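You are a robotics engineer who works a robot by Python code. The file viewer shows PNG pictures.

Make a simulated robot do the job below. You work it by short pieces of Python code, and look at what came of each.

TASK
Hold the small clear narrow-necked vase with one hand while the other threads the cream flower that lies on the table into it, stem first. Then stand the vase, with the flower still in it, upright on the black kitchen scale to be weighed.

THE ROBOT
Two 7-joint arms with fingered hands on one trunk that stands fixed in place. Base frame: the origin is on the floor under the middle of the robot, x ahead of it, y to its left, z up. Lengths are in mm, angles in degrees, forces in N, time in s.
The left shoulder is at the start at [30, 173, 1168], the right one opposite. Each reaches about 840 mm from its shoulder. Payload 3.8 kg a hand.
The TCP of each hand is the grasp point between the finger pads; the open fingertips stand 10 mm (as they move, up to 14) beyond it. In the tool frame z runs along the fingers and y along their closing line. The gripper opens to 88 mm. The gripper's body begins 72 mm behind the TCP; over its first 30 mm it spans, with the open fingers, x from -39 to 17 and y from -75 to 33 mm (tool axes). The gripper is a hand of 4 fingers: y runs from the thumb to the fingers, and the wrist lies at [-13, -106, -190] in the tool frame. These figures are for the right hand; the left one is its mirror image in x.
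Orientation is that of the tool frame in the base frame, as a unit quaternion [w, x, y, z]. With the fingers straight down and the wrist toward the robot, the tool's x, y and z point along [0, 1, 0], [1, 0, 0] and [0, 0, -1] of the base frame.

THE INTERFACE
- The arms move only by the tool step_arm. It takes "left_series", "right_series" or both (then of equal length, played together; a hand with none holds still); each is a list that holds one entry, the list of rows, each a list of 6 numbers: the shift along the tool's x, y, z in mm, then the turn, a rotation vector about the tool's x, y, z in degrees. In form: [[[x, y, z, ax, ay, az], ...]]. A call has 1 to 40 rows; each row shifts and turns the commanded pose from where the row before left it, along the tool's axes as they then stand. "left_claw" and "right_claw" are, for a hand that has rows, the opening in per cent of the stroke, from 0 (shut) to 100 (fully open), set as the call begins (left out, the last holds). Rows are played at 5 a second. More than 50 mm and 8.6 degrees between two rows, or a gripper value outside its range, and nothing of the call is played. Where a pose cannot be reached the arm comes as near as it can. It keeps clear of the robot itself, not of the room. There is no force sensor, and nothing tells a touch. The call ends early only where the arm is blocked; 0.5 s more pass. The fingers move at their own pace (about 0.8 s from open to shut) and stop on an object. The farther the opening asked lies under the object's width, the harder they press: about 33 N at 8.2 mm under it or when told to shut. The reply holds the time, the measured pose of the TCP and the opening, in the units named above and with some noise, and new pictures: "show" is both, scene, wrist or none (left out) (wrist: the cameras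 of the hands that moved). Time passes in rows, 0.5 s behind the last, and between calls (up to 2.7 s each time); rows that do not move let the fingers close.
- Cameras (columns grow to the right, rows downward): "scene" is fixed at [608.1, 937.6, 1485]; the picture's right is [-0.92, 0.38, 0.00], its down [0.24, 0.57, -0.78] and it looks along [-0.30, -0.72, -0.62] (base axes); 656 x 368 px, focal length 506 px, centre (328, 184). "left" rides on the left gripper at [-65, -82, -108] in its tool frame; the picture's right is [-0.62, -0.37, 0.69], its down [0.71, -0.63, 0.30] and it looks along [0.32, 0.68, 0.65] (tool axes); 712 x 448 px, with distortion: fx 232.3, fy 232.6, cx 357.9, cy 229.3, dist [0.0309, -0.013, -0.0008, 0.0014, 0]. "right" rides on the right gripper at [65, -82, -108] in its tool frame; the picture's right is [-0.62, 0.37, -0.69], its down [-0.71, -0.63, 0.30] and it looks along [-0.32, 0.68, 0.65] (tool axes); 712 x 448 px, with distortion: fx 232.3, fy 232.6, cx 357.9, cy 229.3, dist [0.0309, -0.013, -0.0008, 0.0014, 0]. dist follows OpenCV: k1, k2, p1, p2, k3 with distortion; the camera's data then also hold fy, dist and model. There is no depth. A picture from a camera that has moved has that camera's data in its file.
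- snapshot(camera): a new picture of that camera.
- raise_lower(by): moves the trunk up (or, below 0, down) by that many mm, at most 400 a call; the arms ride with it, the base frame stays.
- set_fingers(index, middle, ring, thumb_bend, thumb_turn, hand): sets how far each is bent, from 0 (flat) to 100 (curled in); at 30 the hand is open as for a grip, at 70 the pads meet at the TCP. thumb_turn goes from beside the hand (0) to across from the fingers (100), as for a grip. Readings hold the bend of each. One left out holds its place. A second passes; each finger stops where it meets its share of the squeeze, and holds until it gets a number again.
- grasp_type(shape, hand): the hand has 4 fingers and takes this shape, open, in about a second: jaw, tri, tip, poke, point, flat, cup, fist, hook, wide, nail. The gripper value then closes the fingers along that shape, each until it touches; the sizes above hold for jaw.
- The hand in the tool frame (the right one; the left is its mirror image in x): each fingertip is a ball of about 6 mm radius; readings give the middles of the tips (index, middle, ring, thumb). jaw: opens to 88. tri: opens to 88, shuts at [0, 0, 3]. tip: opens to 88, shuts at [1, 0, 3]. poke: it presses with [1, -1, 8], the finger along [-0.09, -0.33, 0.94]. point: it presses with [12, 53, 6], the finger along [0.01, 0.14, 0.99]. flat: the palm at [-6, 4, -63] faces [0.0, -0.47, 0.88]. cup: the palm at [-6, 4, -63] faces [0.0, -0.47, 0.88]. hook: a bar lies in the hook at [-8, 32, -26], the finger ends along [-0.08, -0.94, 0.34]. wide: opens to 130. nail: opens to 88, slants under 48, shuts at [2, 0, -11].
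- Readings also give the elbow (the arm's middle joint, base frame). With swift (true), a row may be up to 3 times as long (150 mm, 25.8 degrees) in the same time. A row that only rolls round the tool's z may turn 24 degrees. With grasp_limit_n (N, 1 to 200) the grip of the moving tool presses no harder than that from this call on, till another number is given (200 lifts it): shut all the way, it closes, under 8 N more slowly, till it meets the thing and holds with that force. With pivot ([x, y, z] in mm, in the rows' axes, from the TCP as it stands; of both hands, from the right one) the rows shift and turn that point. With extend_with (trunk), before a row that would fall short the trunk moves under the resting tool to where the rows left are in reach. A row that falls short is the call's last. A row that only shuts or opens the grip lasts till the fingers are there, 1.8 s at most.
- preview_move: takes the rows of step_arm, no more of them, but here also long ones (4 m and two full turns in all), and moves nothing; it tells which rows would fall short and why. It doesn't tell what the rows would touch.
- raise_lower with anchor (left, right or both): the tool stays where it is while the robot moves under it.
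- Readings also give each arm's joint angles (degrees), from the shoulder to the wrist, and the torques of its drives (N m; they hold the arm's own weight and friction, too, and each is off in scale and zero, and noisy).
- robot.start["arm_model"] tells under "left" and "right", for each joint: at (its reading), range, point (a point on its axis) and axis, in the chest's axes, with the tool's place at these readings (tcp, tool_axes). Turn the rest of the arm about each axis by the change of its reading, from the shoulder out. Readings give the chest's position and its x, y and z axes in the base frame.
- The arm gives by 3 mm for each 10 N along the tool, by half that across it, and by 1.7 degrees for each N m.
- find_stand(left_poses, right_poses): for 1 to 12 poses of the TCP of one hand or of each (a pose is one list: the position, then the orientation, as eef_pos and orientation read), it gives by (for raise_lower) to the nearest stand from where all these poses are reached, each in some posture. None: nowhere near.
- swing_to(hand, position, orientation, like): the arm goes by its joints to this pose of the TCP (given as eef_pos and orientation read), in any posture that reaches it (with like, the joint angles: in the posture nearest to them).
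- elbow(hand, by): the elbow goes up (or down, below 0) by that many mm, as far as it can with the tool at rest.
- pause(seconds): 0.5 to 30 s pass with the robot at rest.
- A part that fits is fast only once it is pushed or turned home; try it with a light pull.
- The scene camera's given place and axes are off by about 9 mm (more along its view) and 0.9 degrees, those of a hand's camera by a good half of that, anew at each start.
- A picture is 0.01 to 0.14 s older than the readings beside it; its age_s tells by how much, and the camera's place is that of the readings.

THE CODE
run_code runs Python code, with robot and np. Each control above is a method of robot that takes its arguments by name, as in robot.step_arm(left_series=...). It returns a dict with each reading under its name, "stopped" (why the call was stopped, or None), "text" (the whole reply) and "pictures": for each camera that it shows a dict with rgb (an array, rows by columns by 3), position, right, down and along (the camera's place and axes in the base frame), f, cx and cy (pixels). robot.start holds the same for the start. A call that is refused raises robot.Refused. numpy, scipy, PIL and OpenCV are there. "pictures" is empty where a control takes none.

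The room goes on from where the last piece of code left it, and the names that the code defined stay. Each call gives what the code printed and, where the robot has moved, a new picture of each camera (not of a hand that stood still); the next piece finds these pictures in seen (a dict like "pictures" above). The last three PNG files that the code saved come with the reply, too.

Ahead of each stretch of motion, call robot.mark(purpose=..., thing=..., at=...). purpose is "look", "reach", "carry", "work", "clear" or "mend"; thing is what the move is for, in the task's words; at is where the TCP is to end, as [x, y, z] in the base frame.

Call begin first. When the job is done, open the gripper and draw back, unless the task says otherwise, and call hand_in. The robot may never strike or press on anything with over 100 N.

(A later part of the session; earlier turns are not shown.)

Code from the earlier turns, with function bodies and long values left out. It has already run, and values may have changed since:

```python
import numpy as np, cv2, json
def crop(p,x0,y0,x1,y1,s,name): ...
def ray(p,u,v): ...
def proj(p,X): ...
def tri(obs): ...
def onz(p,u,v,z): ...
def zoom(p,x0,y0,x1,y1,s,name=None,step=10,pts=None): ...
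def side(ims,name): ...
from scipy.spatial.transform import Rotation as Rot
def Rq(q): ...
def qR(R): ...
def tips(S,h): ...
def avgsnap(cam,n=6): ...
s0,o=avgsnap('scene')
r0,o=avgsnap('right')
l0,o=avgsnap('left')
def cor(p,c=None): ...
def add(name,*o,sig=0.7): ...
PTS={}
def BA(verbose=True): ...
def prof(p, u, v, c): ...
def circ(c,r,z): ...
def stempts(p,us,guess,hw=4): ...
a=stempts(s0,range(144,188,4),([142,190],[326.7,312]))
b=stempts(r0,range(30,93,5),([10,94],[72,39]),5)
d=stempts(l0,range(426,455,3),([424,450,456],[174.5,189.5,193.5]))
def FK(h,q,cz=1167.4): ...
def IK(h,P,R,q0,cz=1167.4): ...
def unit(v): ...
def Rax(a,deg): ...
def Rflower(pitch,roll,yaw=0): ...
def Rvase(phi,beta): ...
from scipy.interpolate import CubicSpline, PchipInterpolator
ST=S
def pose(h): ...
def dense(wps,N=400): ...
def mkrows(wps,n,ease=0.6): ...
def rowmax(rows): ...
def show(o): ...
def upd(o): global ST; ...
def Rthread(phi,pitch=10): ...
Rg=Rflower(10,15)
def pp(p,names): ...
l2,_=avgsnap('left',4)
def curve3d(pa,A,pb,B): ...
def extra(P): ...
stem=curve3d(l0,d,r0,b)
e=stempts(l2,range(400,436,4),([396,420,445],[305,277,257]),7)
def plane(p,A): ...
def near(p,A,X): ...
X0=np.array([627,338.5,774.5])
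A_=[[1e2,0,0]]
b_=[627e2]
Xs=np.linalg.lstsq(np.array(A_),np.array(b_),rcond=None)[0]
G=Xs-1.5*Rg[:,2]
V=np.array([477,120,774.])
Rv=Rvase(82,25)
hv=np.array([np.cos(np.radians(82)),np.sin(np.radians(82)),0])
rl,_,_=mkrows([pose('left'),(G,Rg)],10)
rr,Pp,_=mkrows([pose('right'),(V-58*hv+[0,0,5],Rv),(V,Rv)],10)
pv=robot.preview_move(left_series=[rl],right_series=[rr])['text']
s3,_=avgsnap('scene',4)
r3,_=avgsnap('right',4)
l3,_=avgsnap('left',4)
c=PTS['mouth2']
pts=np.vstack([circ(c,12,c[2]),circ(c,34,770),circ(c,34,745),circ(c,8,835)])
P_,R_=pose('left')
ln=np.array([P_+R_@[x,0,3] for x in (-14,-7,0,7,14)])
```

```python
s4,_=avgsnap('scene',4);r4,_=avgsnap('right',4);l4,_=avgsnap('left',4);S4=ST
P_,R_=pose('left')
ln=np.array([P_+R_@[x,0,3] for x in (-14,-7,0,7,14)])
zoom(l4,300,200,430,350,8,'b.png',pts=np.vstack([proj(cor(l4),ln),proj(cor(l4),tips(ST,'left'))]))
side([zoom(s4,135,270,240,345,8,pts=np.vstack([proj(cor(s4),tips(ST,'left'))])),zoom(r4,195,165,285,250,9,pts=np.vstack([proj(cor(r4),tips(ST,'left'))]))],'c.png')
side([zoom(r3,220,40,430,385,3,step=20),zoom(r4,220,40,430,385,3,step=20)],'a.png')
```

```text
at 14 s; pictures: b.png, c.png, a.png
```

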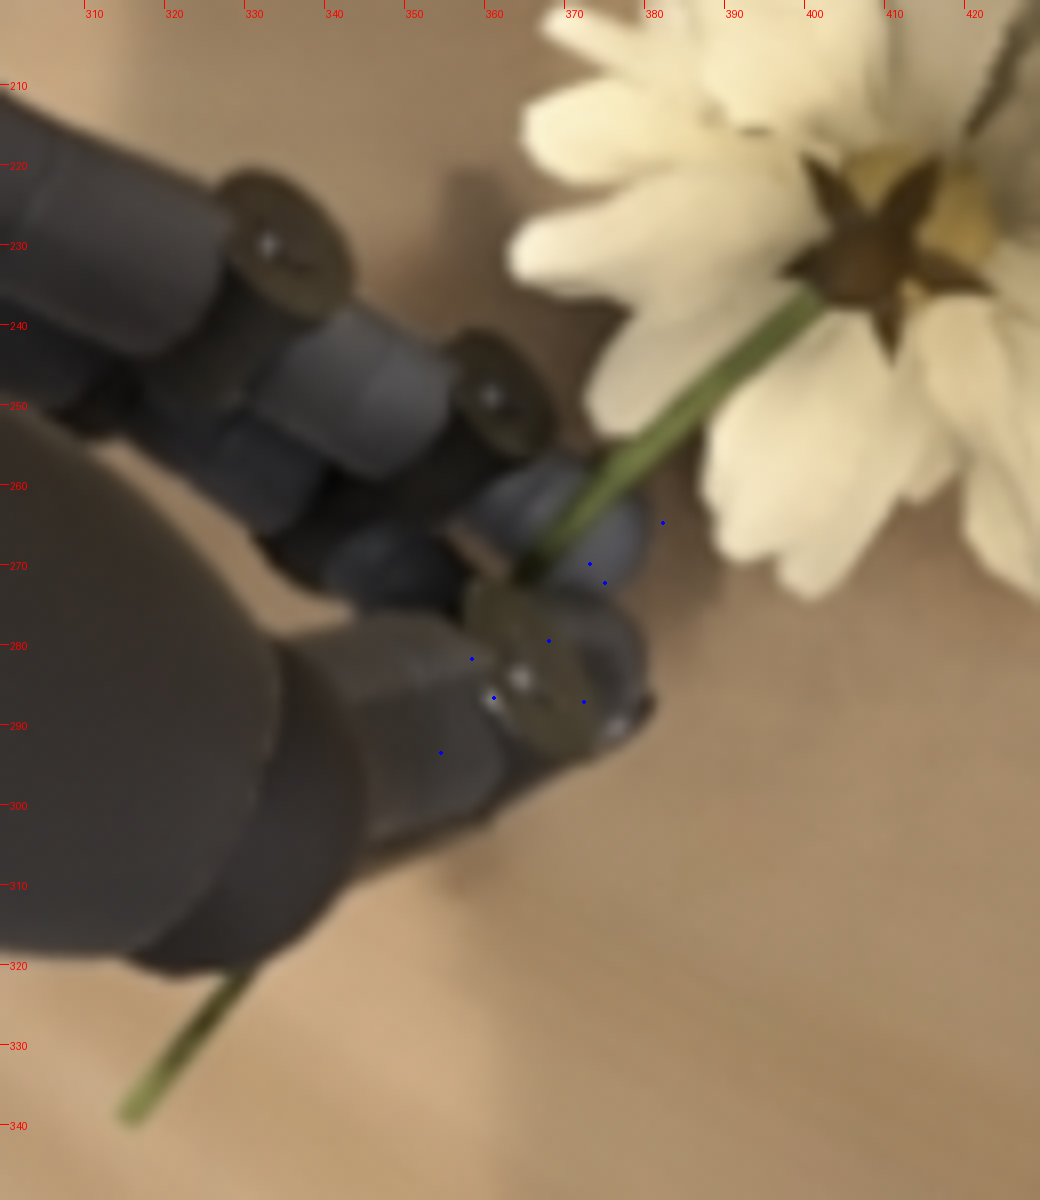

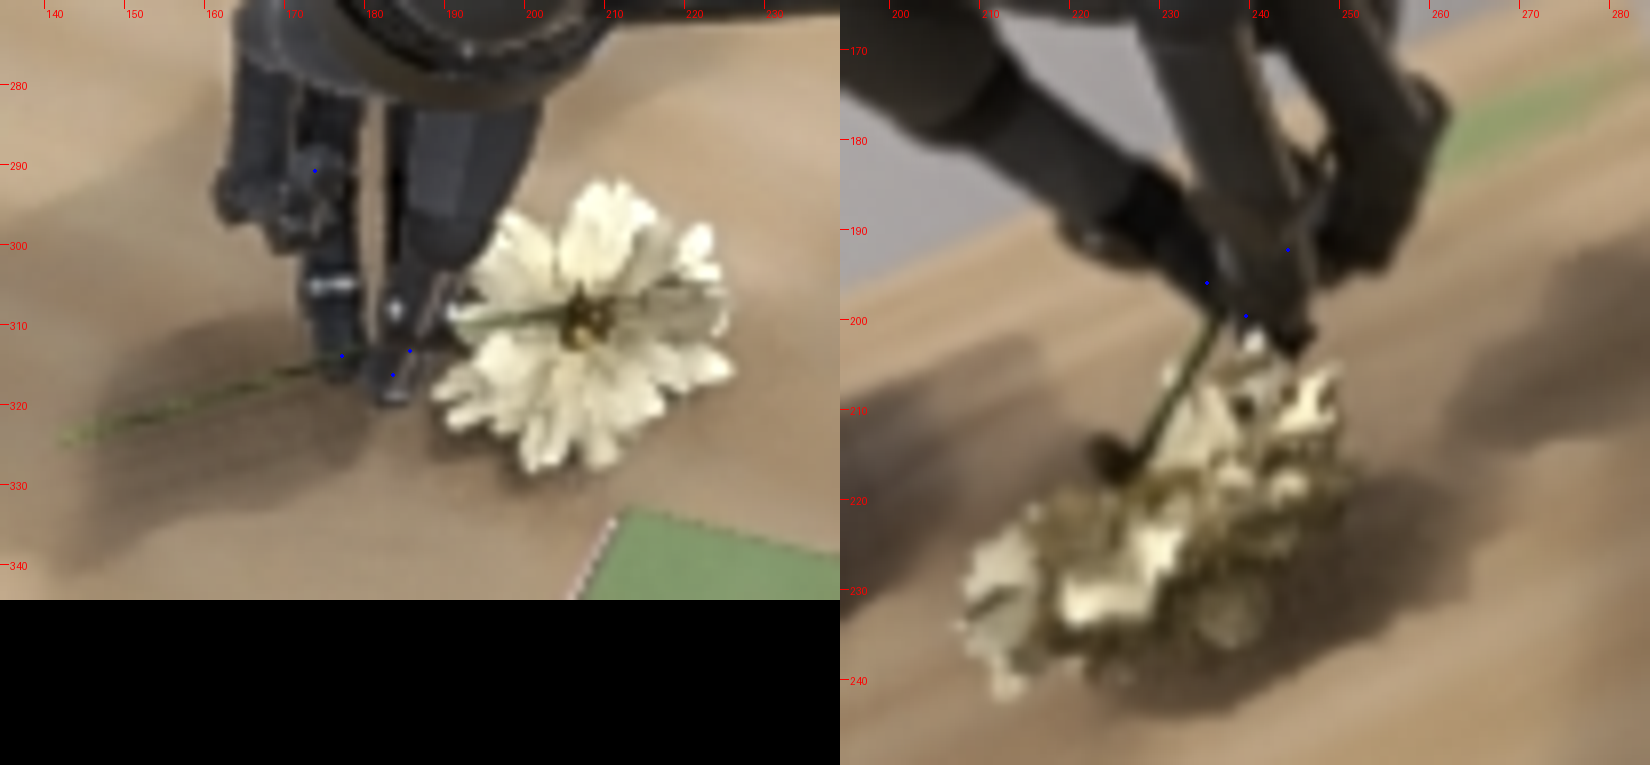

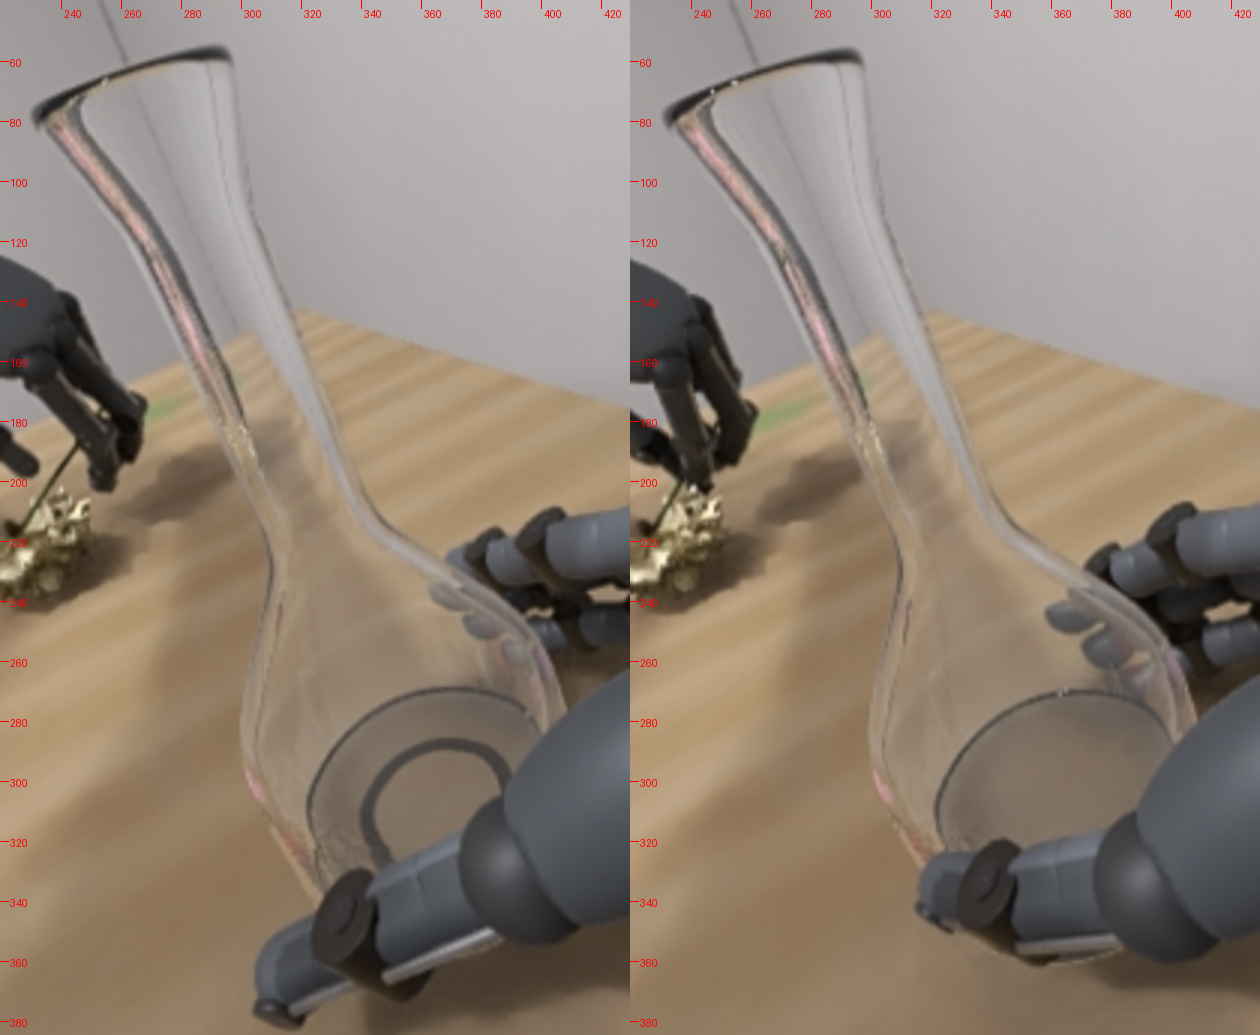

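```python
PL,RL=pose('left');PR,RR=pose('right')
robot.mark(purpose='carry',thing='cream flower and small clear vase',at=(PL+[-5,-3,25]).round(0).tolist())
rl,_,_=mkrows([(PL,RL),(PL+[-5,-3,25],RL)],5);rr,_,_=mkrows([(PR,RR),(PR+[3,3,20],RR)],5)
upd(robot.step_arm(left_series=[rl],right_series=[rr]))
s5,_=avgsnap('scene',3);r5,_=avgsnap('right',3);l5,_=avgsnap('left',3);S5=ST
side([zoom(l4,300,150,500,350,4,step=20),zoom(l5,300,150,500,350,4,step=20)],'b.png')
side([zoom(r4,190,40,430,385,3,step=20),zoom(r5,190,40,430,385,3,step=20)],'a.png')
```

```text
t 15.3 stopped None chest [0.7, 0.1, 1037.9]
left [620.1, 334.6, 801.9] [-0.14, 0.975, 0.069, 0.159] open 0.0 bend [71.0, 71.0, 99.0, 71.0, 100.0] 
  q [23.7, 56.2, 5.0, 62.1, 5.7, 43.7, -116.9] elbow [296.4, 332.4, 1140.3] 
  tips [[-6.8, 2.1, 2.8], [7.3, 3.1, 2.8], [21.2, -4.5, -51.4], [0.8, -4.7, 1.5]] 
  tau [-6.25, -17.84, 1.59, -4.46, 0.28, 0.09, 0.02]
right [481.0, 123.4, 794.5] [-0.354, 0.636, 0.554, 0.404] open 59.6 bend [44.0, 43.0, 43.0, 43.0, 99.0] 
  q [-35.2, 72.3, -24.1, 116.1, -19.0, -69.5, 80.0] elbow [292.7, -35.6, 1156.7] 
  tips [[5.2, 33.0, 4.7], [-9.6, 36.1, 2.7], [-23.1, 36.8, -0.1], [0.5, -36.4, 3.1]] 
  tau [-5.34, -12.24, -0.18, -1.59, 0.15, -0.98, -0.01]
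at 15 s; pictures: scene, right, left, b.png, a.png
```

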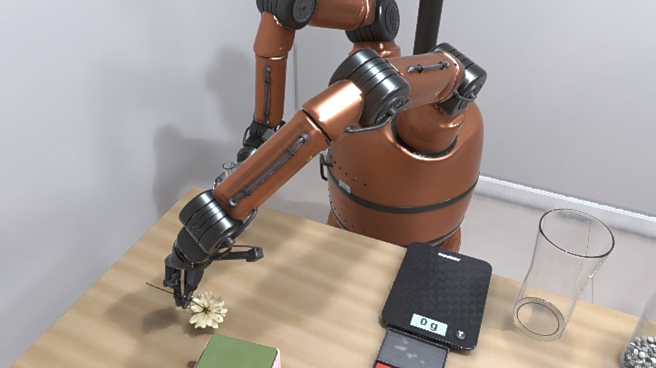

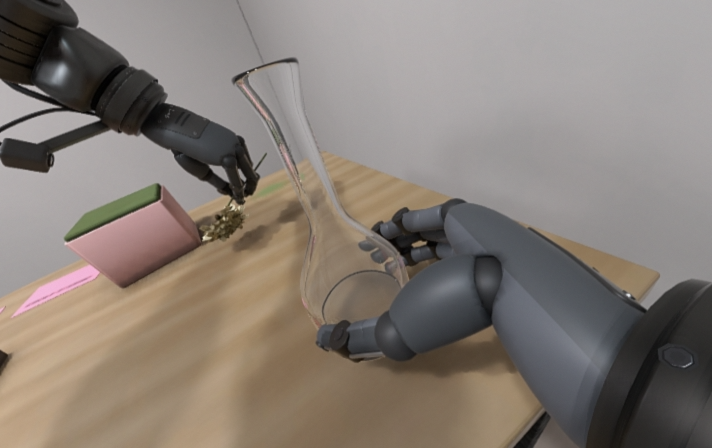

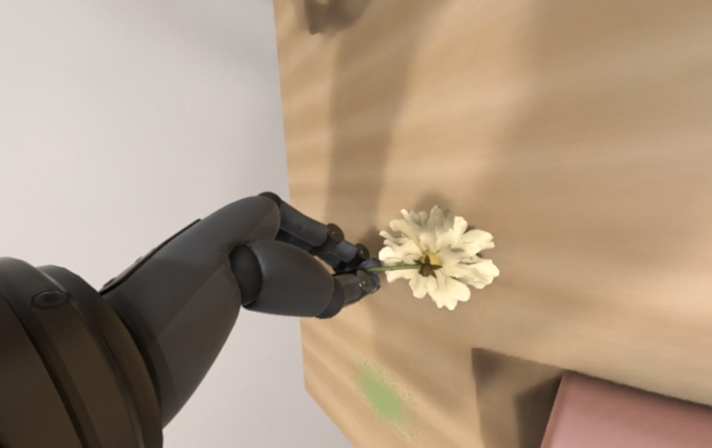

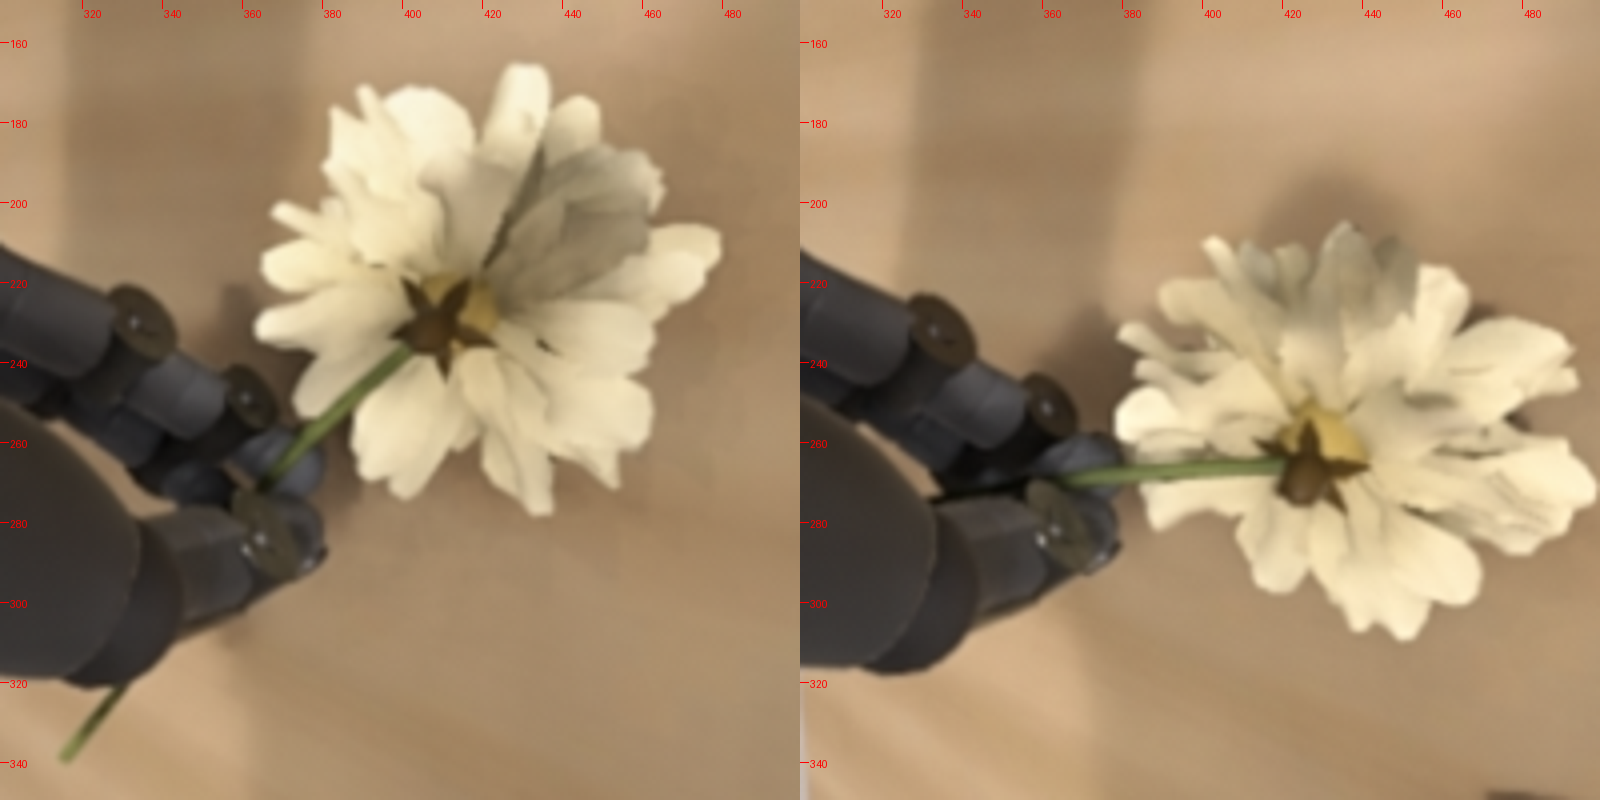

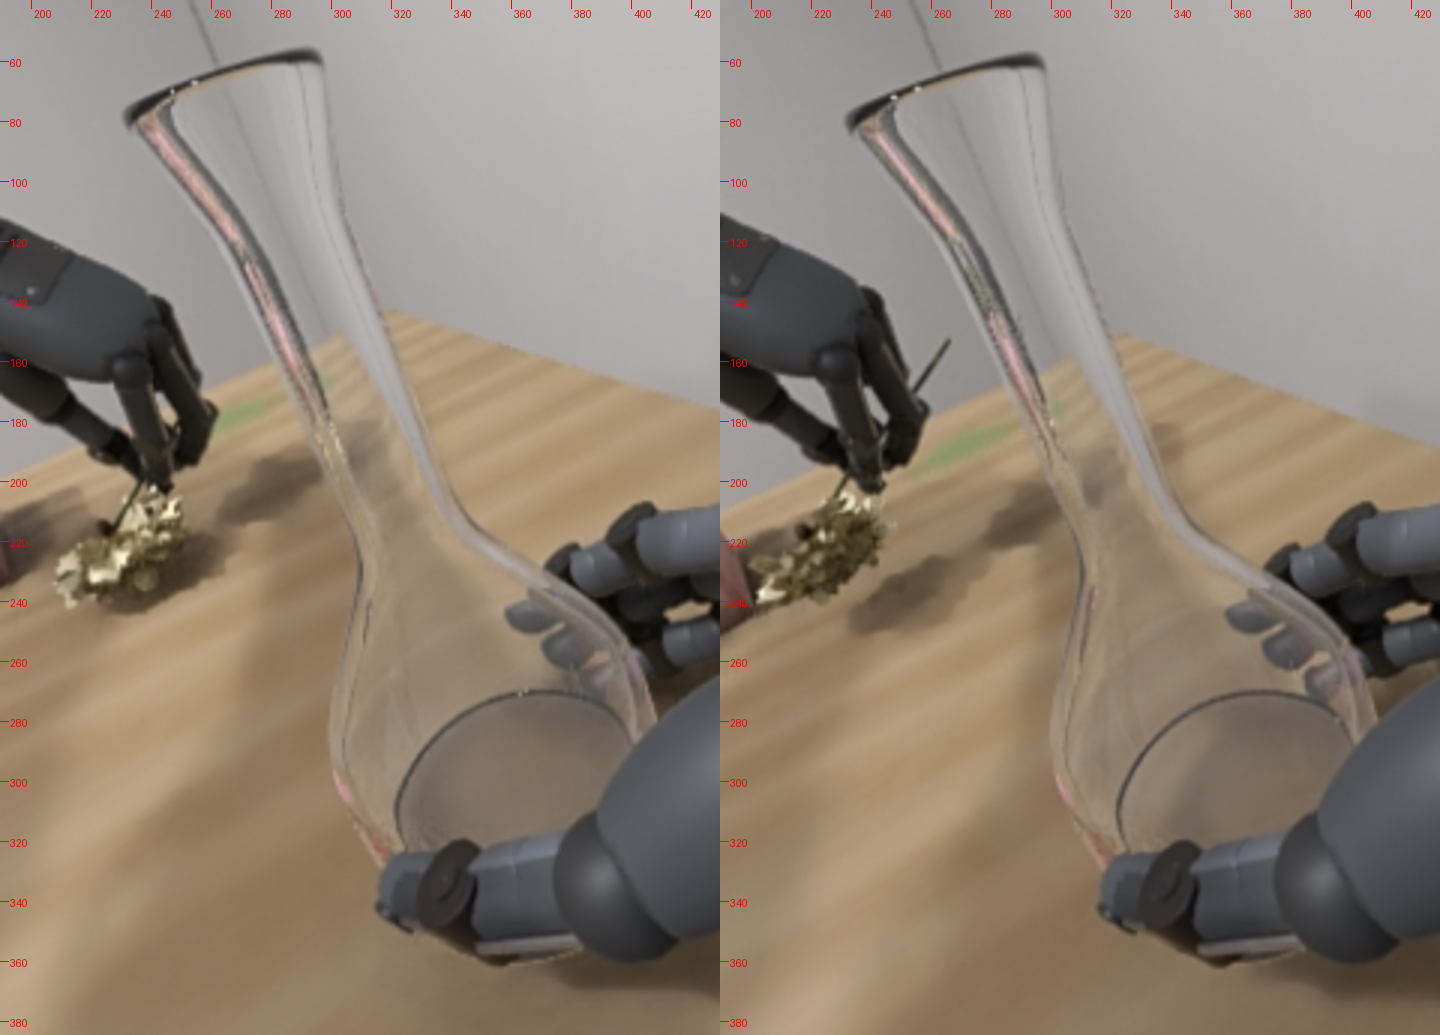

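```python
side([zoom(s5,135,265,240,345,8,pts=proj(cor(s5),tips(ST,'left'))),zoom(r5,190,140,285,260,7,pts=proj(cor(r5),tips(ST,'left')))],'c.png')
zoom(l5,320,235,450,305,10,'b.png',pts=proj(cor(l5),tips(ST,'left')))
```

```text
at 15 s; pictures: c.png, b.png
```

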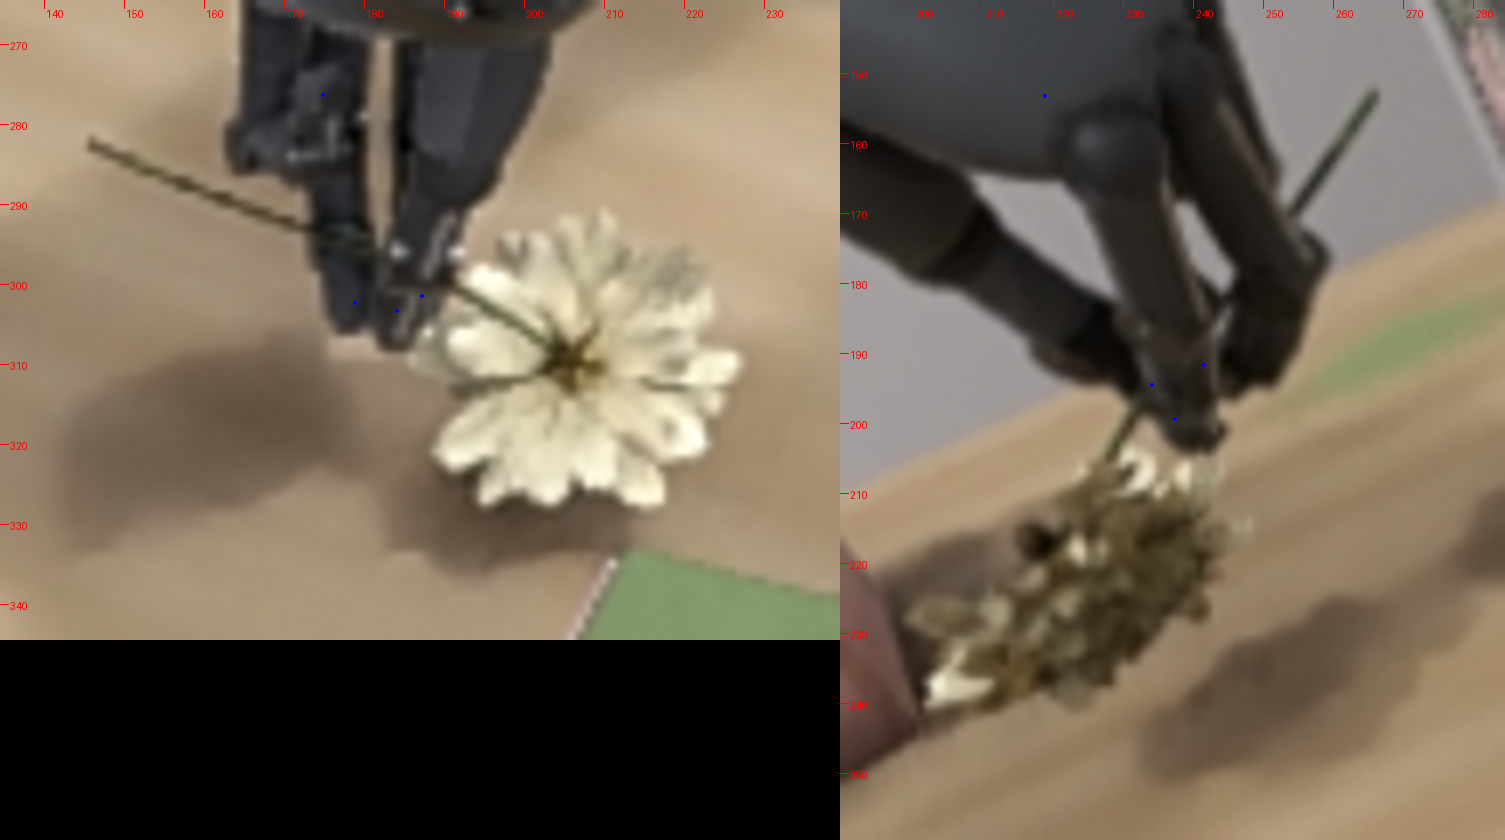

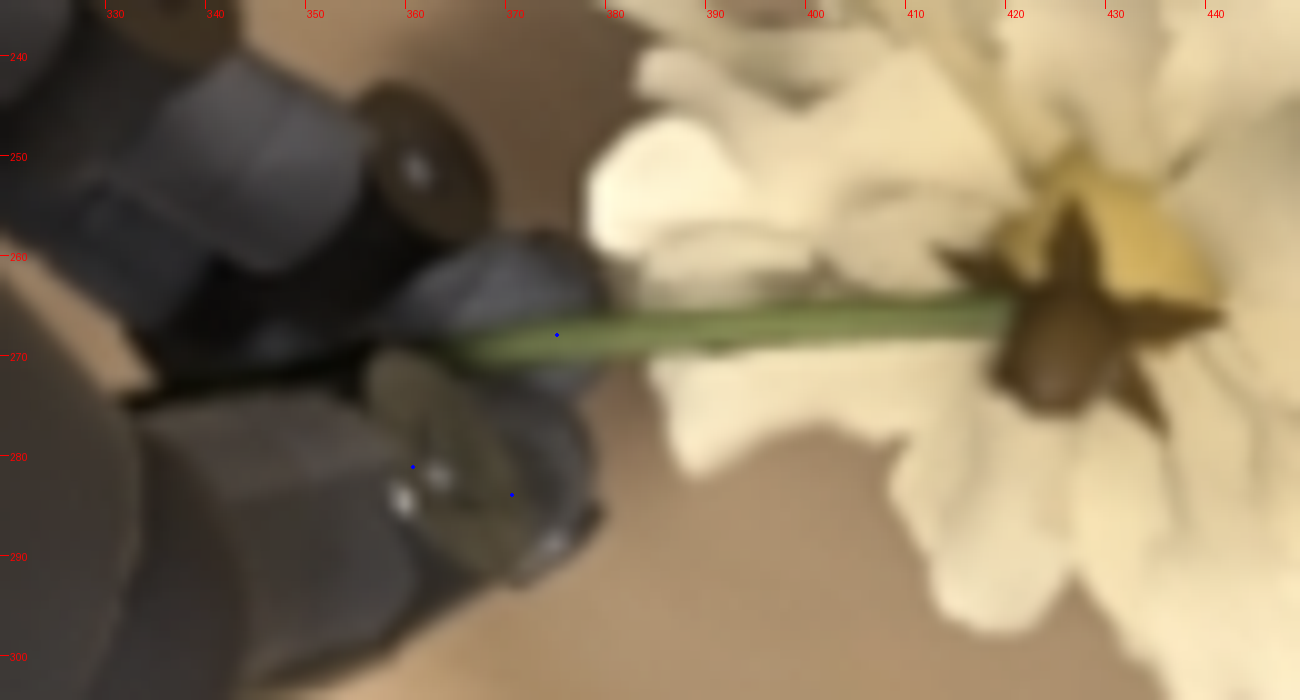

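```python
P_,R_=pose('left')
def T(*o): return tri([(cor(p),u,v) for p,u,v in o])
E,er=T((s5,145.7,282),(r5,266,152.5));print('end',E,er,(R_.T@(E-P_)).round(1))
C,er=T((s5,204.5,309),(r5,218,216),(l5,425,269));print('calyx',C,er,(R_.T@(C-P_)).round(1),np.linalg.norm(E-C))
for u,v in [(410,266.5),(390,268),(370,269.5),(345,272.5)]:
    A=np.array([[146,282.2],[160,288],[172,292.5],[180,295],[192,301],[200,306.5]]);cf=np.polyfit(A[:,0],A[:,1],3)
    X=min((T((l5,u,v),(s5,x,np.polyval(cf,x))) for x in np.arange(160,204,.2)),key=lambda t:t[1][0])[0];print(X,(R_.T@(X-P_)).round(1))
P4,R4=np.array(S4['left_eef_pos']),Rq(S4['left_orientation'])
E4,er=T((s4,142,324.3),(l4,315.5,339));print('before lift end',E4,er,(R4.T@(E4-P4)).round(1))
C4,er=T((s4,206.5,309),(r4,224.5,216),(l4,406.5,233));print('before lift calyx',C4,er,(R4.T@(C4-P4)).round(1))
```

```text
end [671.9 298.5 834.2] [0.0, 0.0] [ 56.1  35.5 -25. ]
calyx [590.4 352.3 788.5] [0.4, 0.5, 0.6] [-30.7 -18.8   8.8] 107.82012799102033
[596.9 345.5 790.2] [-24.7 -11.6   7.1]
[604.  339.9 797.2] [-16.2  -6.7   1.2]
[612.6 333.5 803.4] [-6.7 -0.7 -3.9]
[625.8 325.  810.7] [ 7.4  7.9 -9.2]
before lift end [692.5 346.6 791.4] [1.1, 1.1] [66.9  0.3  9. ]
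before lift calyx [586.8 336.3 768.6] [1.0, 0.2, 1.1] [-40.9  -3.2  -4.2]
at 15 s; pictures: none, as the robot has not moved
```

```python
def totool(p,Sx,h='left'):
    P,R=np.array(Sx[h+'_eef_pos']),Rq(Sx[h+'_orientation']);q=cor(p);q=dict(q)
    q['position']=R.T@(q['position']-P)
    for k in ('right','down','along'): q[k]=R.T@q[k]
    return q
LT=totool(l5,S5);print(LT['position'])
def onx(p,u,v,x):
    o,d_=ray(p,u,v);return (o+d_*(x-o[0])/d_[0]).round(1)
print('shut idx tip',onx(LT,373,266,-7),'DIP cap',onx(LT,361,251,-15),'PIP cap',onx(LT,333,231,-16),'thumb IP cap',onx(LT,363,282,-8),'thumb MCP',onx(LT,325,297,0))
print('35mm idx tip',onx(LT,360.3,244.3,-7),'DIP cap',onx(LT,349.5,227,-15),'thumb IP cap',onx(LT,377,313,-8))
side([zoom(l0,300,190,430,380,4,step=20),zoom(l3,300,190,430,380,4,step=20),zoom(l5,300,190,430,380,4,step=20)],'a.png')
```

```text
[ -64.85287941  -78.47750256 -109.20795671]
shut idx tip [-7.   3.2  1.2] DIP cap [-15.    2.5 -17.7] PIP cap [-16.   10.7 -36. ] thumb IP cap [ -8.  -14.4 -19.4] thumb MCP [  0.  -20.6 -41. ]
35mm idx tip [-7.  23.5  0.8] DIP cap [-15.   25.4 -15.5] thumb IP cap [ -8.  -32.8 -20.5]
at 15 s; pictures: a.png
```

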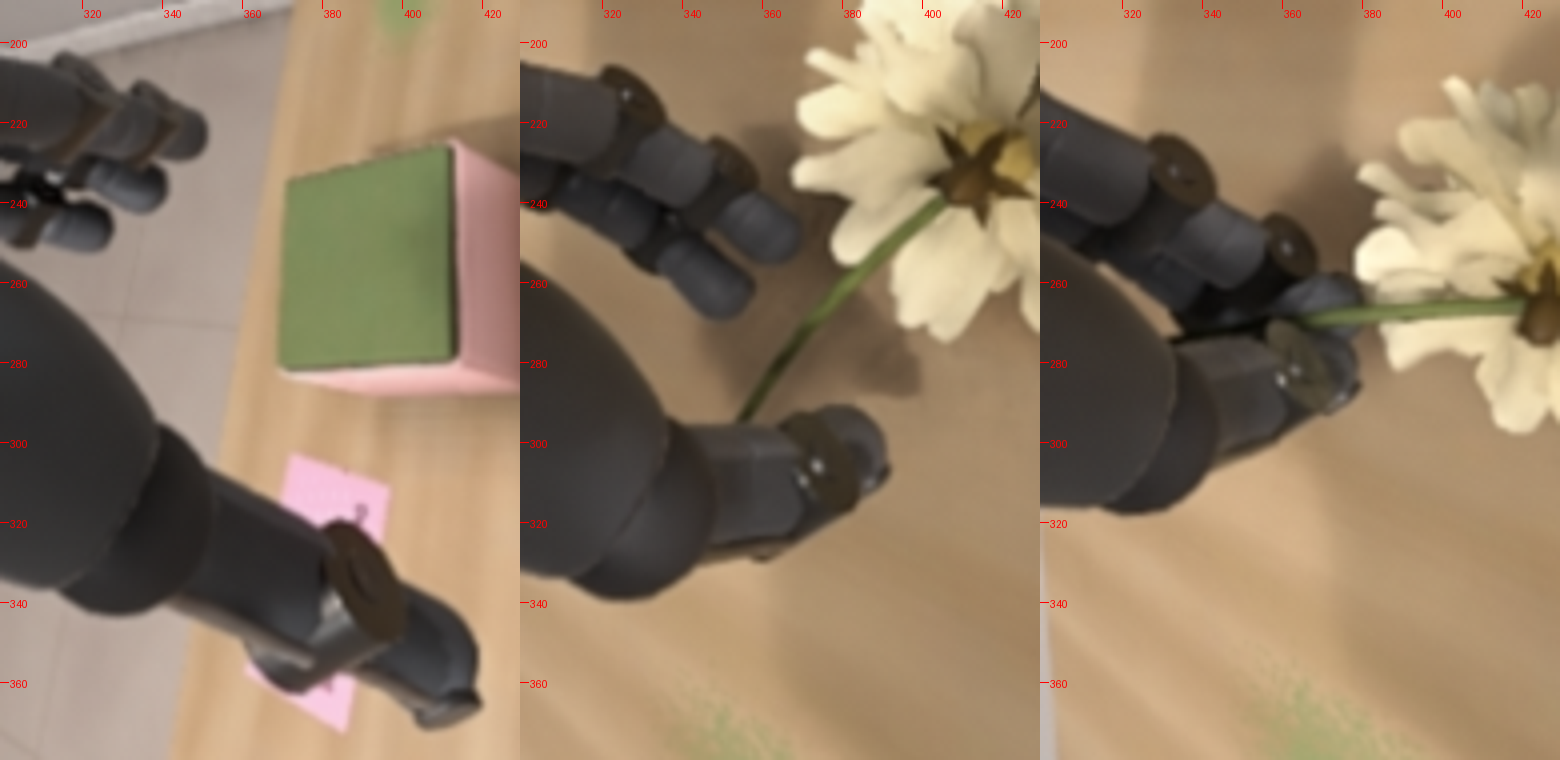

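```python
PL,RL=pose('left');PR,RR=pose('right')
Et=RL.T@(E-PL);dt=unit(Et-np.array([7.4,7.9,-9.2]));print(Et,dt)
def Rstem(dt,phi):
    # tool orientation with dt pointing down and tool z heading phi
    a=dt;b=unit(np.array([0,0,1.])-a[2]*a);c_=np.cross(a,b)
    A=np.array([0,0,-1.]);B=np.array([np.cos(np.radians(phi)),np.sin(np.radians(phi)),0]);C_=np.cross(A,B)
    return np.stack([A,B,C_],1)@np.stack([a,b,c_],1).T
qn=np.array(ST['left_joint angles'])
for tip in ([510,170,930],[540,190,930]):
  for phi in (-60,-80,-100,-120,-140):
    R=Rstem(dt,phi);Tp=np.array(tip)-R@Et;q=qn
    rows,Ps,Rs=mkrows([(PL,RL),(Tp,R)],24)
    for p_,r_ in list(zip(Ps,Rs))[::3]: q,e_=IK('left',p_,r_.as_matrix(),q,1038)
    pv=robot.preview_move(left_series=[rows])['text'].split('\n')[0]
    print(tip,phi,'turn',np.degrees(Rot.from_matrix(RL.T@R).magnitude()).round(0),q,e_,FK('left',q,1038)[2][[3,5]].round(0).tolist(),'elev',np.degrees(np.arcsin(Rs.apply(dt)[::4,2])).round(0),pv)
```

```text
[ 56.07507535  35.50794648 -24.99023131] [ 0.83713854  0.47481541 -0.27156838]
code25:16: RuntimeWarning: invalid value encountered in arcsin
  print(tip,phi,'turn',np.degrees(Rot.from_matrix(RL.T@R).magnitude()).round(0),q,e_,FK('left',q,1038)[2][[3,5]].round(0).tolist(),'elev',np.degrees(np.arcsin(Rs.apply(dt)[::4,2])).round(0),pv)
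[510, 170, 930] -60 turn 177.0 [ 46.  33.  28. 131. 127.  54. -70.] 0.0 [[182.0, 386.0, 1231.0], [329.0, 282.0, 991.0]] elev [ 24.  21.   7. -18. -48. -74.  nan] every row is in reach
[510, 170, 930] -80 turn 166.0 [ 41.  35.  18. 116.  92.  56. -40.] 0.0 [[197.0, 380.0, 1223.0], [379.0, 339.0, 988.0]] elev [ 24.  19.   3. -22. -51. -75. -90.] every row is in reach
[510, 170, 930] -100 turn 156.0 [ 34.  41.  11.  98.  68.  70. -20.] 0.0 [[231.0, 369.0, 1202.0], [443.0, 371.0, 991.0]] elev [ 24.  17.   0. -25. -52. -76.  nan] every row is in reach
[510, 170, 930] -120 turn 146.0 [33. 52. 16. 76. 48. 85. -5.] 0.0 [[266.0, 365.0, 1151.0], [517.0, 382.0, 989.0]] elev [ 24.  15.  -2. -27. -54. -76. -90.] left hand would fall short: row 9, 10, 11, 13 (row 9: the arm is stretched; short by 11.0 mm and 6.0 degrees; another posture of the arm reaches the last pose; with extend_with the robot looks for a place from which the rows are in reach)
[510, 170, 930] -140 turn 136.0 [ 39.  75.  58.  49.   6. 102.  21.] 0.0 [[295.0, 361.0, 1040.0], [590.0, 363.0, 990.0]] elev [ 24.  14.  -4. -29. -55. -77.  nan] left hand would fall short: row 8, 9, 10, 11, 12, 13, 14, 16 (row 8: the arm is stretched; short by 5.0 mm and 3.0 degrees; another posture of the arm reaches the last pose; with extend_with the robot looks for a place from which the rows are in reach)
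[540, 190, 930] -60 turn 177.0 [ 46.  35.  28. 124. 123.  50. -64.] 0.0 [[188.0, 389.0, 1222.0], [357.0, 300.0, 991.0]] elev [ 24.  21.   7. -18. -48. -74.  nan] every row is in reach
[540, 190, 930] -80 turn 166.0 [ 41.  38.  19. 108.  87.  55. -33.] 0.0 [[207.0, 384.0, 1210.0], [408.0, 354.0, 990.0]] elev [ 24.  19.   3. -22. -51. -75. -90.] every row is in reach
[540, 190, 930] -100 turn 156.0 [ 38.  46.  16.  88.  62.  70. -12.] 0.0 [[237.0, 382.0, 1174.0], [469.0, 396.0, 985.0]] elev [ 24.  17.   0. -25. -52. -76.  nan] left hand would fall short: row 9, 10, 11, 12, 13, 14, 15 (row 9: the arm is stretched; short by 8.0 mm and 5.0 degrees; another posture of the arm reaches the last pose; with extend_with the robot looks for a place from which the rows are in reach)
[540, 190, 930] -120 turn 146.0 [34. 58. 19. 62. 45. 89.  2.] 0.0 [[278.0, 366.0, 1120.0], [545.0, 408.0, 991.0]] elev [ 24.  15.  -2. -27. -54. -76. -90.] left hand would fall short: row 8, 9, 10, 11, 12, 13, 14 (row 8: the arm is stretched; short by 10.0 mm and 6.0 degrees; another posture of the arm reaches the last pose; with extend_with the robot looks for a place from which the rows are in reach)
[540, 190, 930] -140 turn 136.0 [ 32.  82.  64.  27.  -0. 113.  24.] 8.4 [[319.0, 318.0, 1017.0], [610.0, 384.0, 987.0]] elev [ 24.  14.  -4. -29. -55. -77.  nan] left hand would fall short: row 8, 9, 10, 11, 12, 13, 14, 15, 16, 18, 20 (row 8: the arm is stretched; short by 12.0 mm and 6.0 degrees; no clear posture reaches the last pose from here; it does with the tool turned by [15.0, -7.0, 25.0] degrees about the base axes; with extend_with the robot looks for a place from which the rows are in reach)
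at 15 s; pictures: scene
```

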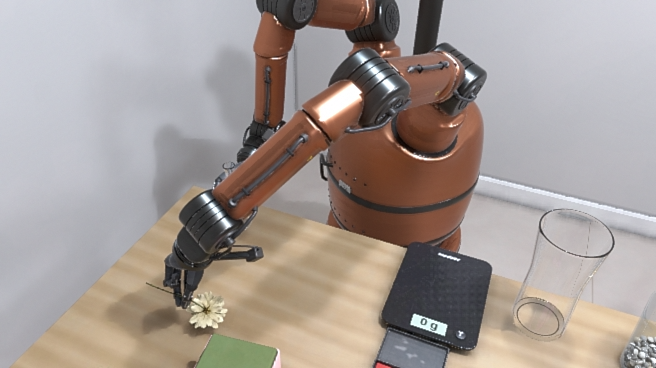

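```python
tail=RL@dt;ax0=unit(np.cross(tail,[0,0,-1]));th0=np.degrees(np.arccos(-tail[2]))
Rp_=Rax(ax0,th0)@RL;h0=np.degrees(np.arctan2(Rp_[1,2],Rp_[0,2]));print(th0,h0)
def leftpath(tip,phi,mid):
    psi=(phi-h0)%360;Rf=Rax([0,0,1],psi)@Rp_;Tp=np.array(tip)-Rf@Et
    cs=CubicSpline([0,.5,1],[PL,mid,Tp]);w=[]
    for u in np.linspace(0,1,9):
        w.append((cs(u),Rax([0,0,1],psi*u)@Rax(ax0,th0*(u+0.25*u*(1-u)))@RL))
    return w
Mv=np.array([530,130,908.])
for phi in (-45,-55):
    w=leftpath(Mv+[12,45,22],phi,[505,275,895])
    rows,Ps,Rs=mkrows(w,36,0.4);q=qn
    for p_,r_ in list(zip(Ps,Rs))[::3]:
        q,e_=IK('left',p_,r_.as_matrix(),q,1038);W_=FK('left',q,1038)[2][5]
        print(p_.round(0),q,e_,W_.round(0),np.linalg.norm(W_-[30,173,1038]).round(0),'tip',(p_+r_.apply(Et)).round(0),'head',(p_+r_.apply([-38,-20,22])).round(0),'cam',(p_+r_.apply([-65,-82,-108])).round(0))
    rr,_,_=mkrows([(PR,RR),(np.array([530,130,794.5]),Rvase(75,25))],36)
    print(rowmax(rows),robot.preview_move(left_series=[rows],right_series=[rr])['text'])
```

```text
113.80835392384063 125.48054281622484
[620. 335. 802.] [  24.   56.    5.   62.    6.   44. -117.] 0.0 [ 557.  383. 1008.] 568.0 tip [672. 298. 834.] head [587. 357. 774.] cam [513. 375. 899.]
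[600. 330. 811.] [  17.   53.   -4.   66.    4.   44. -101.] 0.0 [ 555.  363. 1026.] 559.0 tip [661. 303. 835.] head [561. 347. 789.] cam [501. 348. 923.]
[579. 325. 823.] [  9.  53. -12.  66.   2.  49. -83.] 0.0 [ 566.  331. 1042.] 559.0 tip [647. 310. 836.] head [533. 333. 808.] cam [496. 316. 949.]
[556. 317. 837.] [  6.  55. -18.  61.   3.  60. -66.] 0.0 [ 577.  332. 1053.] 570.0 tip [627. 321. 837.] head [508. 313. 831.] cam [503. 291. 975.]
[535. 306. 854.] [  6.  58. -20.  53.   7.  74. -50.] 0.0 [ 592.  338. 1064.] 587.0 tip [601. 330. 840.] head [490. 289. 857.] cam [ 518.  278. 1000.]
[518. 293. 872.] [ 10.  60. -20.  47.  14.  86. -35.] 0.0 [ 592.  372. 1061.] 597.0 tip [570. 333. 844.] head [482. 264. 885.] cam [ 533.  281. 1021.]
[506. 278. 892.] [ 14.  56. -19.  53.  24.  88. -22.] 0.0 [ 565.  412. 1057.] 587.0 tip [538. 326. 851.] head [483. 241. 914.] cam [ 538.  298. 1037.]
[501. 260. 912.] [ 17.  49. -18.  68.  36.  81. -14.] 0.0 [ 518.  436. 1041.] 554.0 tip [514. 307. 861.] head [492. 223. 942.] cam [ 529.  318. 1048.]
[502. 241. 933.] [ 19.  40. -16.  86.  52.  70. -13.] 0.0 [ 460.  432. 1036.] 502.0 tip [500. 280. 874.] head [505. 209. 969.] cam [ 505.  328. 1055.]
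[508. 221. 953.] [ 21.  34. -13. 104.  73.  60. -22.] 0.0 [ 403.  402. 1013.] 438.0 tip [499. 248. 888.] head [517. 198. 994.] cam [ 475.  322. 1059.]
[518. 202. 971.] [ 19.  30. -11. 119. 102.  56. -39.] 0.0 [ 361.  349. 1003.] 376.0 tip [509. 219. 903.] head [ 530.  186. 1015.] cam [ 449.  300. 1062.]
[531. 184. 987.] [ 13.  30. -10. 128. 131.  61. -56.] 0.0 [342. 290. 997.] 336.0 tip [525. 194. 917.] head [ 541.  174. 1033.] cam [ 431.  267. 1064.]
[ 544.  168. 1001.] [  7.  33.  -7. 132. 153.  70. -66.] 0.0 [338. 232. 989.] 318.0 tip [542. 175. 930.] head [ 552.  163. 1048.] cam [ 424.  233. 1065.]
(np.float64(9.7), np.float64(7.6)) every row is in reach
left fingertips at the last pose, as now bent (base frame): [[550.0, 170.0, 1005.0], [548.0, 163.0, 993.0], [503.0, 188.0, 971.0], [543.0, 163.0, 1003.0]]
right fingertips at the last pose, as now bent (base frame): [[564.0, 126.0, 798.0], [564.0, 119.0, 785.0], [562.0, 111.0, 774.0], [496.0, 142.0, 794.0]]
[620. 335. 802.] [  24.   56.    5.   62.    6.   44. -117.] 0.0 [ 557.  383. 1008.] 568.0 tip [672. 298. 834.] head [587. 357. 774.] cam [513. 375. 899.]
[601. 331. 811.] [  17.   54.   -3.   66.    4.   44. -102.] 0.0 [ 558.  355. 1018.] 559.0 tip [661. 302. 835.] head [561. 348. 789.] cam [501. 349. 923.]
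[579. 325. 823.] [ 10.  53. -12.  66.   2.  49. -85.] 0.0 [ 563.  340. 1039.] 559.0 tip [647. 309. 836.] head [534. 334. 808.] cam [496. 318. 949.]
[556. 317. 837.] [  6.  55. -18.  61.   2.  60. -68.] 0.0 [ 577.  332. 1053.] 570.0 tip [627. 318. 837.] head [509. 315. 830.] cam [502. 293. 975.]
[536. 306. 853.] [  6.  59. -20.  52.   6.  75. -53.] 0.0 [ 595.  335. 1059.] 588.0 tip [602. 327. 840.] head [490. 291. 856.] cam [ 516.  279. 1000.]
[519. 293. 872.] [ 10.  61. -20.  45.  13.  87. -38.] 0.0 [ 596.  370. 1061.] 600.0 tip [573. 330. 844.] head [480. 267. 884.] cam [ 532.  280. 1021.]
[506. 278. 891.] [ 14.  59. -19.  49.  22.  91. -24.] 0.0 [ 576.  406. 1048.] 594.0 tip [543. 323. 851.] head [480. 244. 913.] cam [ 540.  295. 1037.]
[501. 260. 912.] [ 17.  52. -17.  62.  34.  86. -15.] 0.0 [ 536.  431. 1042.] 568.0 tip [519. 306. 861.] head [488. 225. 942.] cam [ 535.  315. 1048.]
[501. 241. 933.] [ 19.  44. -15.  79.  48.  76. -13.] 0.0 [ 485.  432. 1032.] 524.0 tip [505. 280. 873.] head [500. 209. 969.] cam [ 515.  327. 1055.]
[507. 221. 953.] [ 21.  37. -12.  97.  65.  66. -18.] 0.0 [ 430.  408. 1016.] 464.0 tip [502. 249. 888.] head [513. 197. 994.] cam [ 489.  326. 1059.]
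[518. 202. 971.] [ 22.  32.  -9. 111.  88.  59. -31.] 0.0 [ 386.  374. 1008.] 410.0 tip [511. 220. 903.] head [ 526.  185. 1015.] cam [ 464.  309. 1062.]
[530. 184. 987.] [ 19.  31.  -7. 122. 114.  59. -47.] 0.0 [359. 320. 995.] 363.0 tip [526. 195. 917.] head [ 538.  172. 1033.] cam [ 445.  282. 1064.]
[ 543.  168. 1001.] [ 14.  32.  -5. 127. 136.  65. -60.] 0.0 [353. 270. 992.] 341.0 tip [542. 175. 930.] head [ 549.  161. 1048.] cam [ 436.  252. 1065.]
(np.float64(9.7), np.float64(7.3)) every row is in reach
left fingertips at the last pose, as now bent (base frame): [[549.0, 169.0, 1006.0], [546.0, 162.0, 994.0], [506.0, 195.0, 971.0], [541.0, 163.0, 1003.0]]
right fingertips at the last pose, as now bent (base frame): [[564.0, 126.0, 798.0], [564.0, 119.0, 785.0], [562.0, 111.0, 774.0], [496.0, 142.0, 794.0]]
at 15 s; pictures: scene
```

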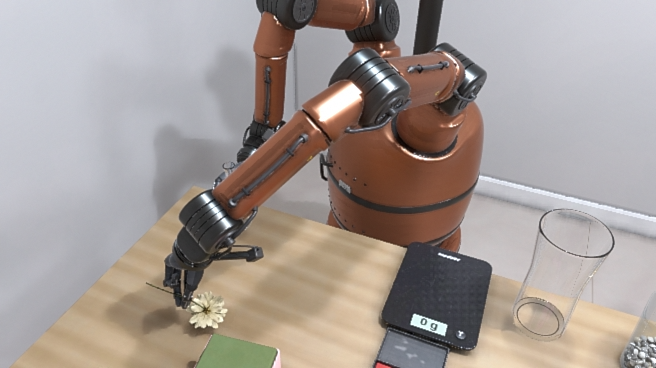

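```python
w=leftpath(Mv+[12,45,22],-52,[500,275,895])
rl,_,_=mkrows(w,36,0.4);rr,_,_=mkrows([(PR,RR),(np.array([530,130,794.5]),Rvase(75,25))],36)
pv=robot.preview_move(left_series=[rl],right_series=[rr])['text'];print(pv)
if 'every row' in pv:
    robot.mark(purpose='carry',thing='cream flower to the mouth of the held vase',at=w[-1][0].round(0).tolist())
    upd(robot.step_arm(left_series=[rl],right_series=[rr]))
```

```text
every row is in reach
left fingertips at the last pose, as now bent (base frame): [[550.0, 169.0, 1006.0], [547.0, 162.0, 993.0], [505.0, 193.0, 971.0], [542.0, 163.0, 1003.0]]
right fingertips at the last pose, as now bent (base frame): [[564.0, 126.0, 798.0], [564.0, 119.0, 785.0], [562.0, 111.0, 774.0], [496.0, 142.0, 794.0]]
t 23.0 stopped None chest [0.9, 0.1, 1037.1]
left [543.6, 166.9, 999.3] [0.603, 0.116, 0.594, -0.52] open 0.0 bend [71.0, 71.0, 99.0, 71.0, 100.0] 
  q [16.7, 32.4, -0.3, 129.0, 141.7, 64.3, -64.5] elbow [224.2, 316.2, 1253.7] 
  tips [[-6.8, 2.1, 2.8], [7.3, 3.1, 2.8], [21.2, -4.5, -51.4], [0.8, -4.7, 1.5]] 
  tau [-4.35, -12.57, 1.38, -2.55, -0.15, 0.89, -0.09]
right [529.7, 128.7, 794.6] [-0.325, 0.67, 0.513, 0.428] open 58.1 bend [45.0, 43.0, 44.0, 44.0, 100.0] 
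  q [-35.2, 74.0, -23.0, 107.8, -10.7, -62.3, 80.3] elbow [299.0, -30.2, 1151.0] 
  tips [[3.5, 33.9, 3.5], [-8.1, 36.0, 4.8], [-22.9, 34.3, 0.1], [-0.7, -35.2, 3.1]] 
  tau [-5.24, -13.25, -0.16, -2.63, 0.02, -0.96, 0.02]
at 23 s; pictures: scene, right, left
```

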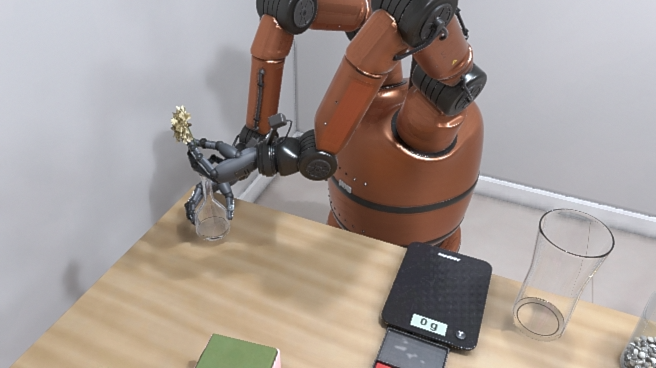

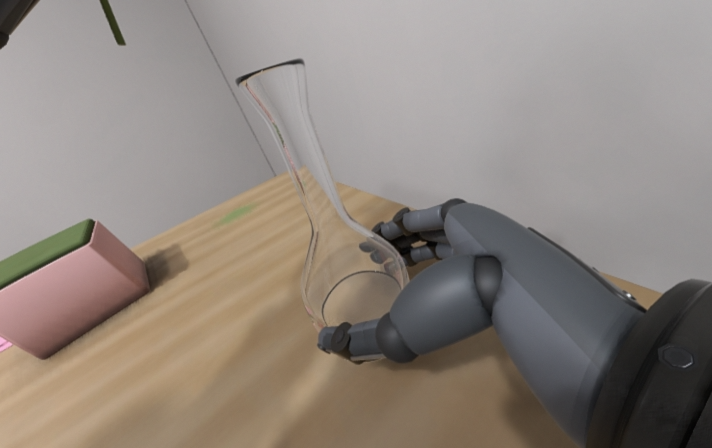

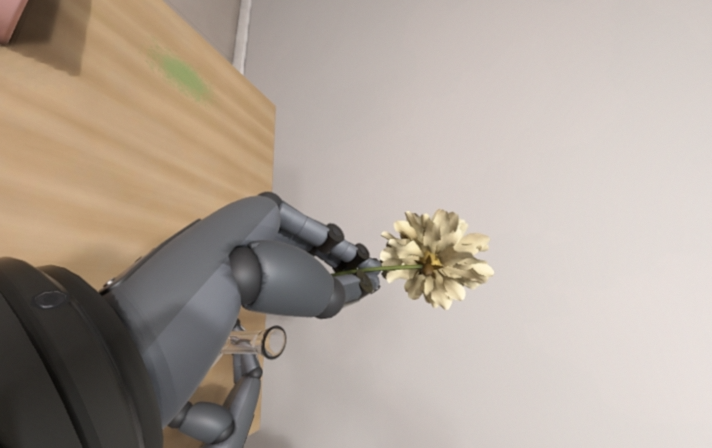

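```python
s6,_=avgsnap('scene',6);r6,_=avgsnap('right',4);l6,_=avgsnap('left',4);S6=ST
PL,RL=pose('left');PR,RR=pose('right')
Ep=PL+RL@Et;Mp=np.array([530,129.5,909]);print(Ep,proj(cor(r6),Ep),proj(cor(s6),Ep))
zoom(s6,165,100,255,245,8,'a.png',pts=proj(cor(s6),[Ep,Mp]))
zoom(r6,85,0,320,130,6,'b.png',pts=proj(cor(r6),[Ep,Mp]))
side([zoom(l6,220,310,300,375,9,pts=proj(cor(l6),[Mp])),zoom(l6,325,235,450,305,7)],'c.png')
```

```text
[542.07014504 173.7540754  928.72790074] [[155.13970971  40.60845189]] [[200.49054428 177.99272559]]
at 23 s; pictures: a.png, b.png, c.png
```

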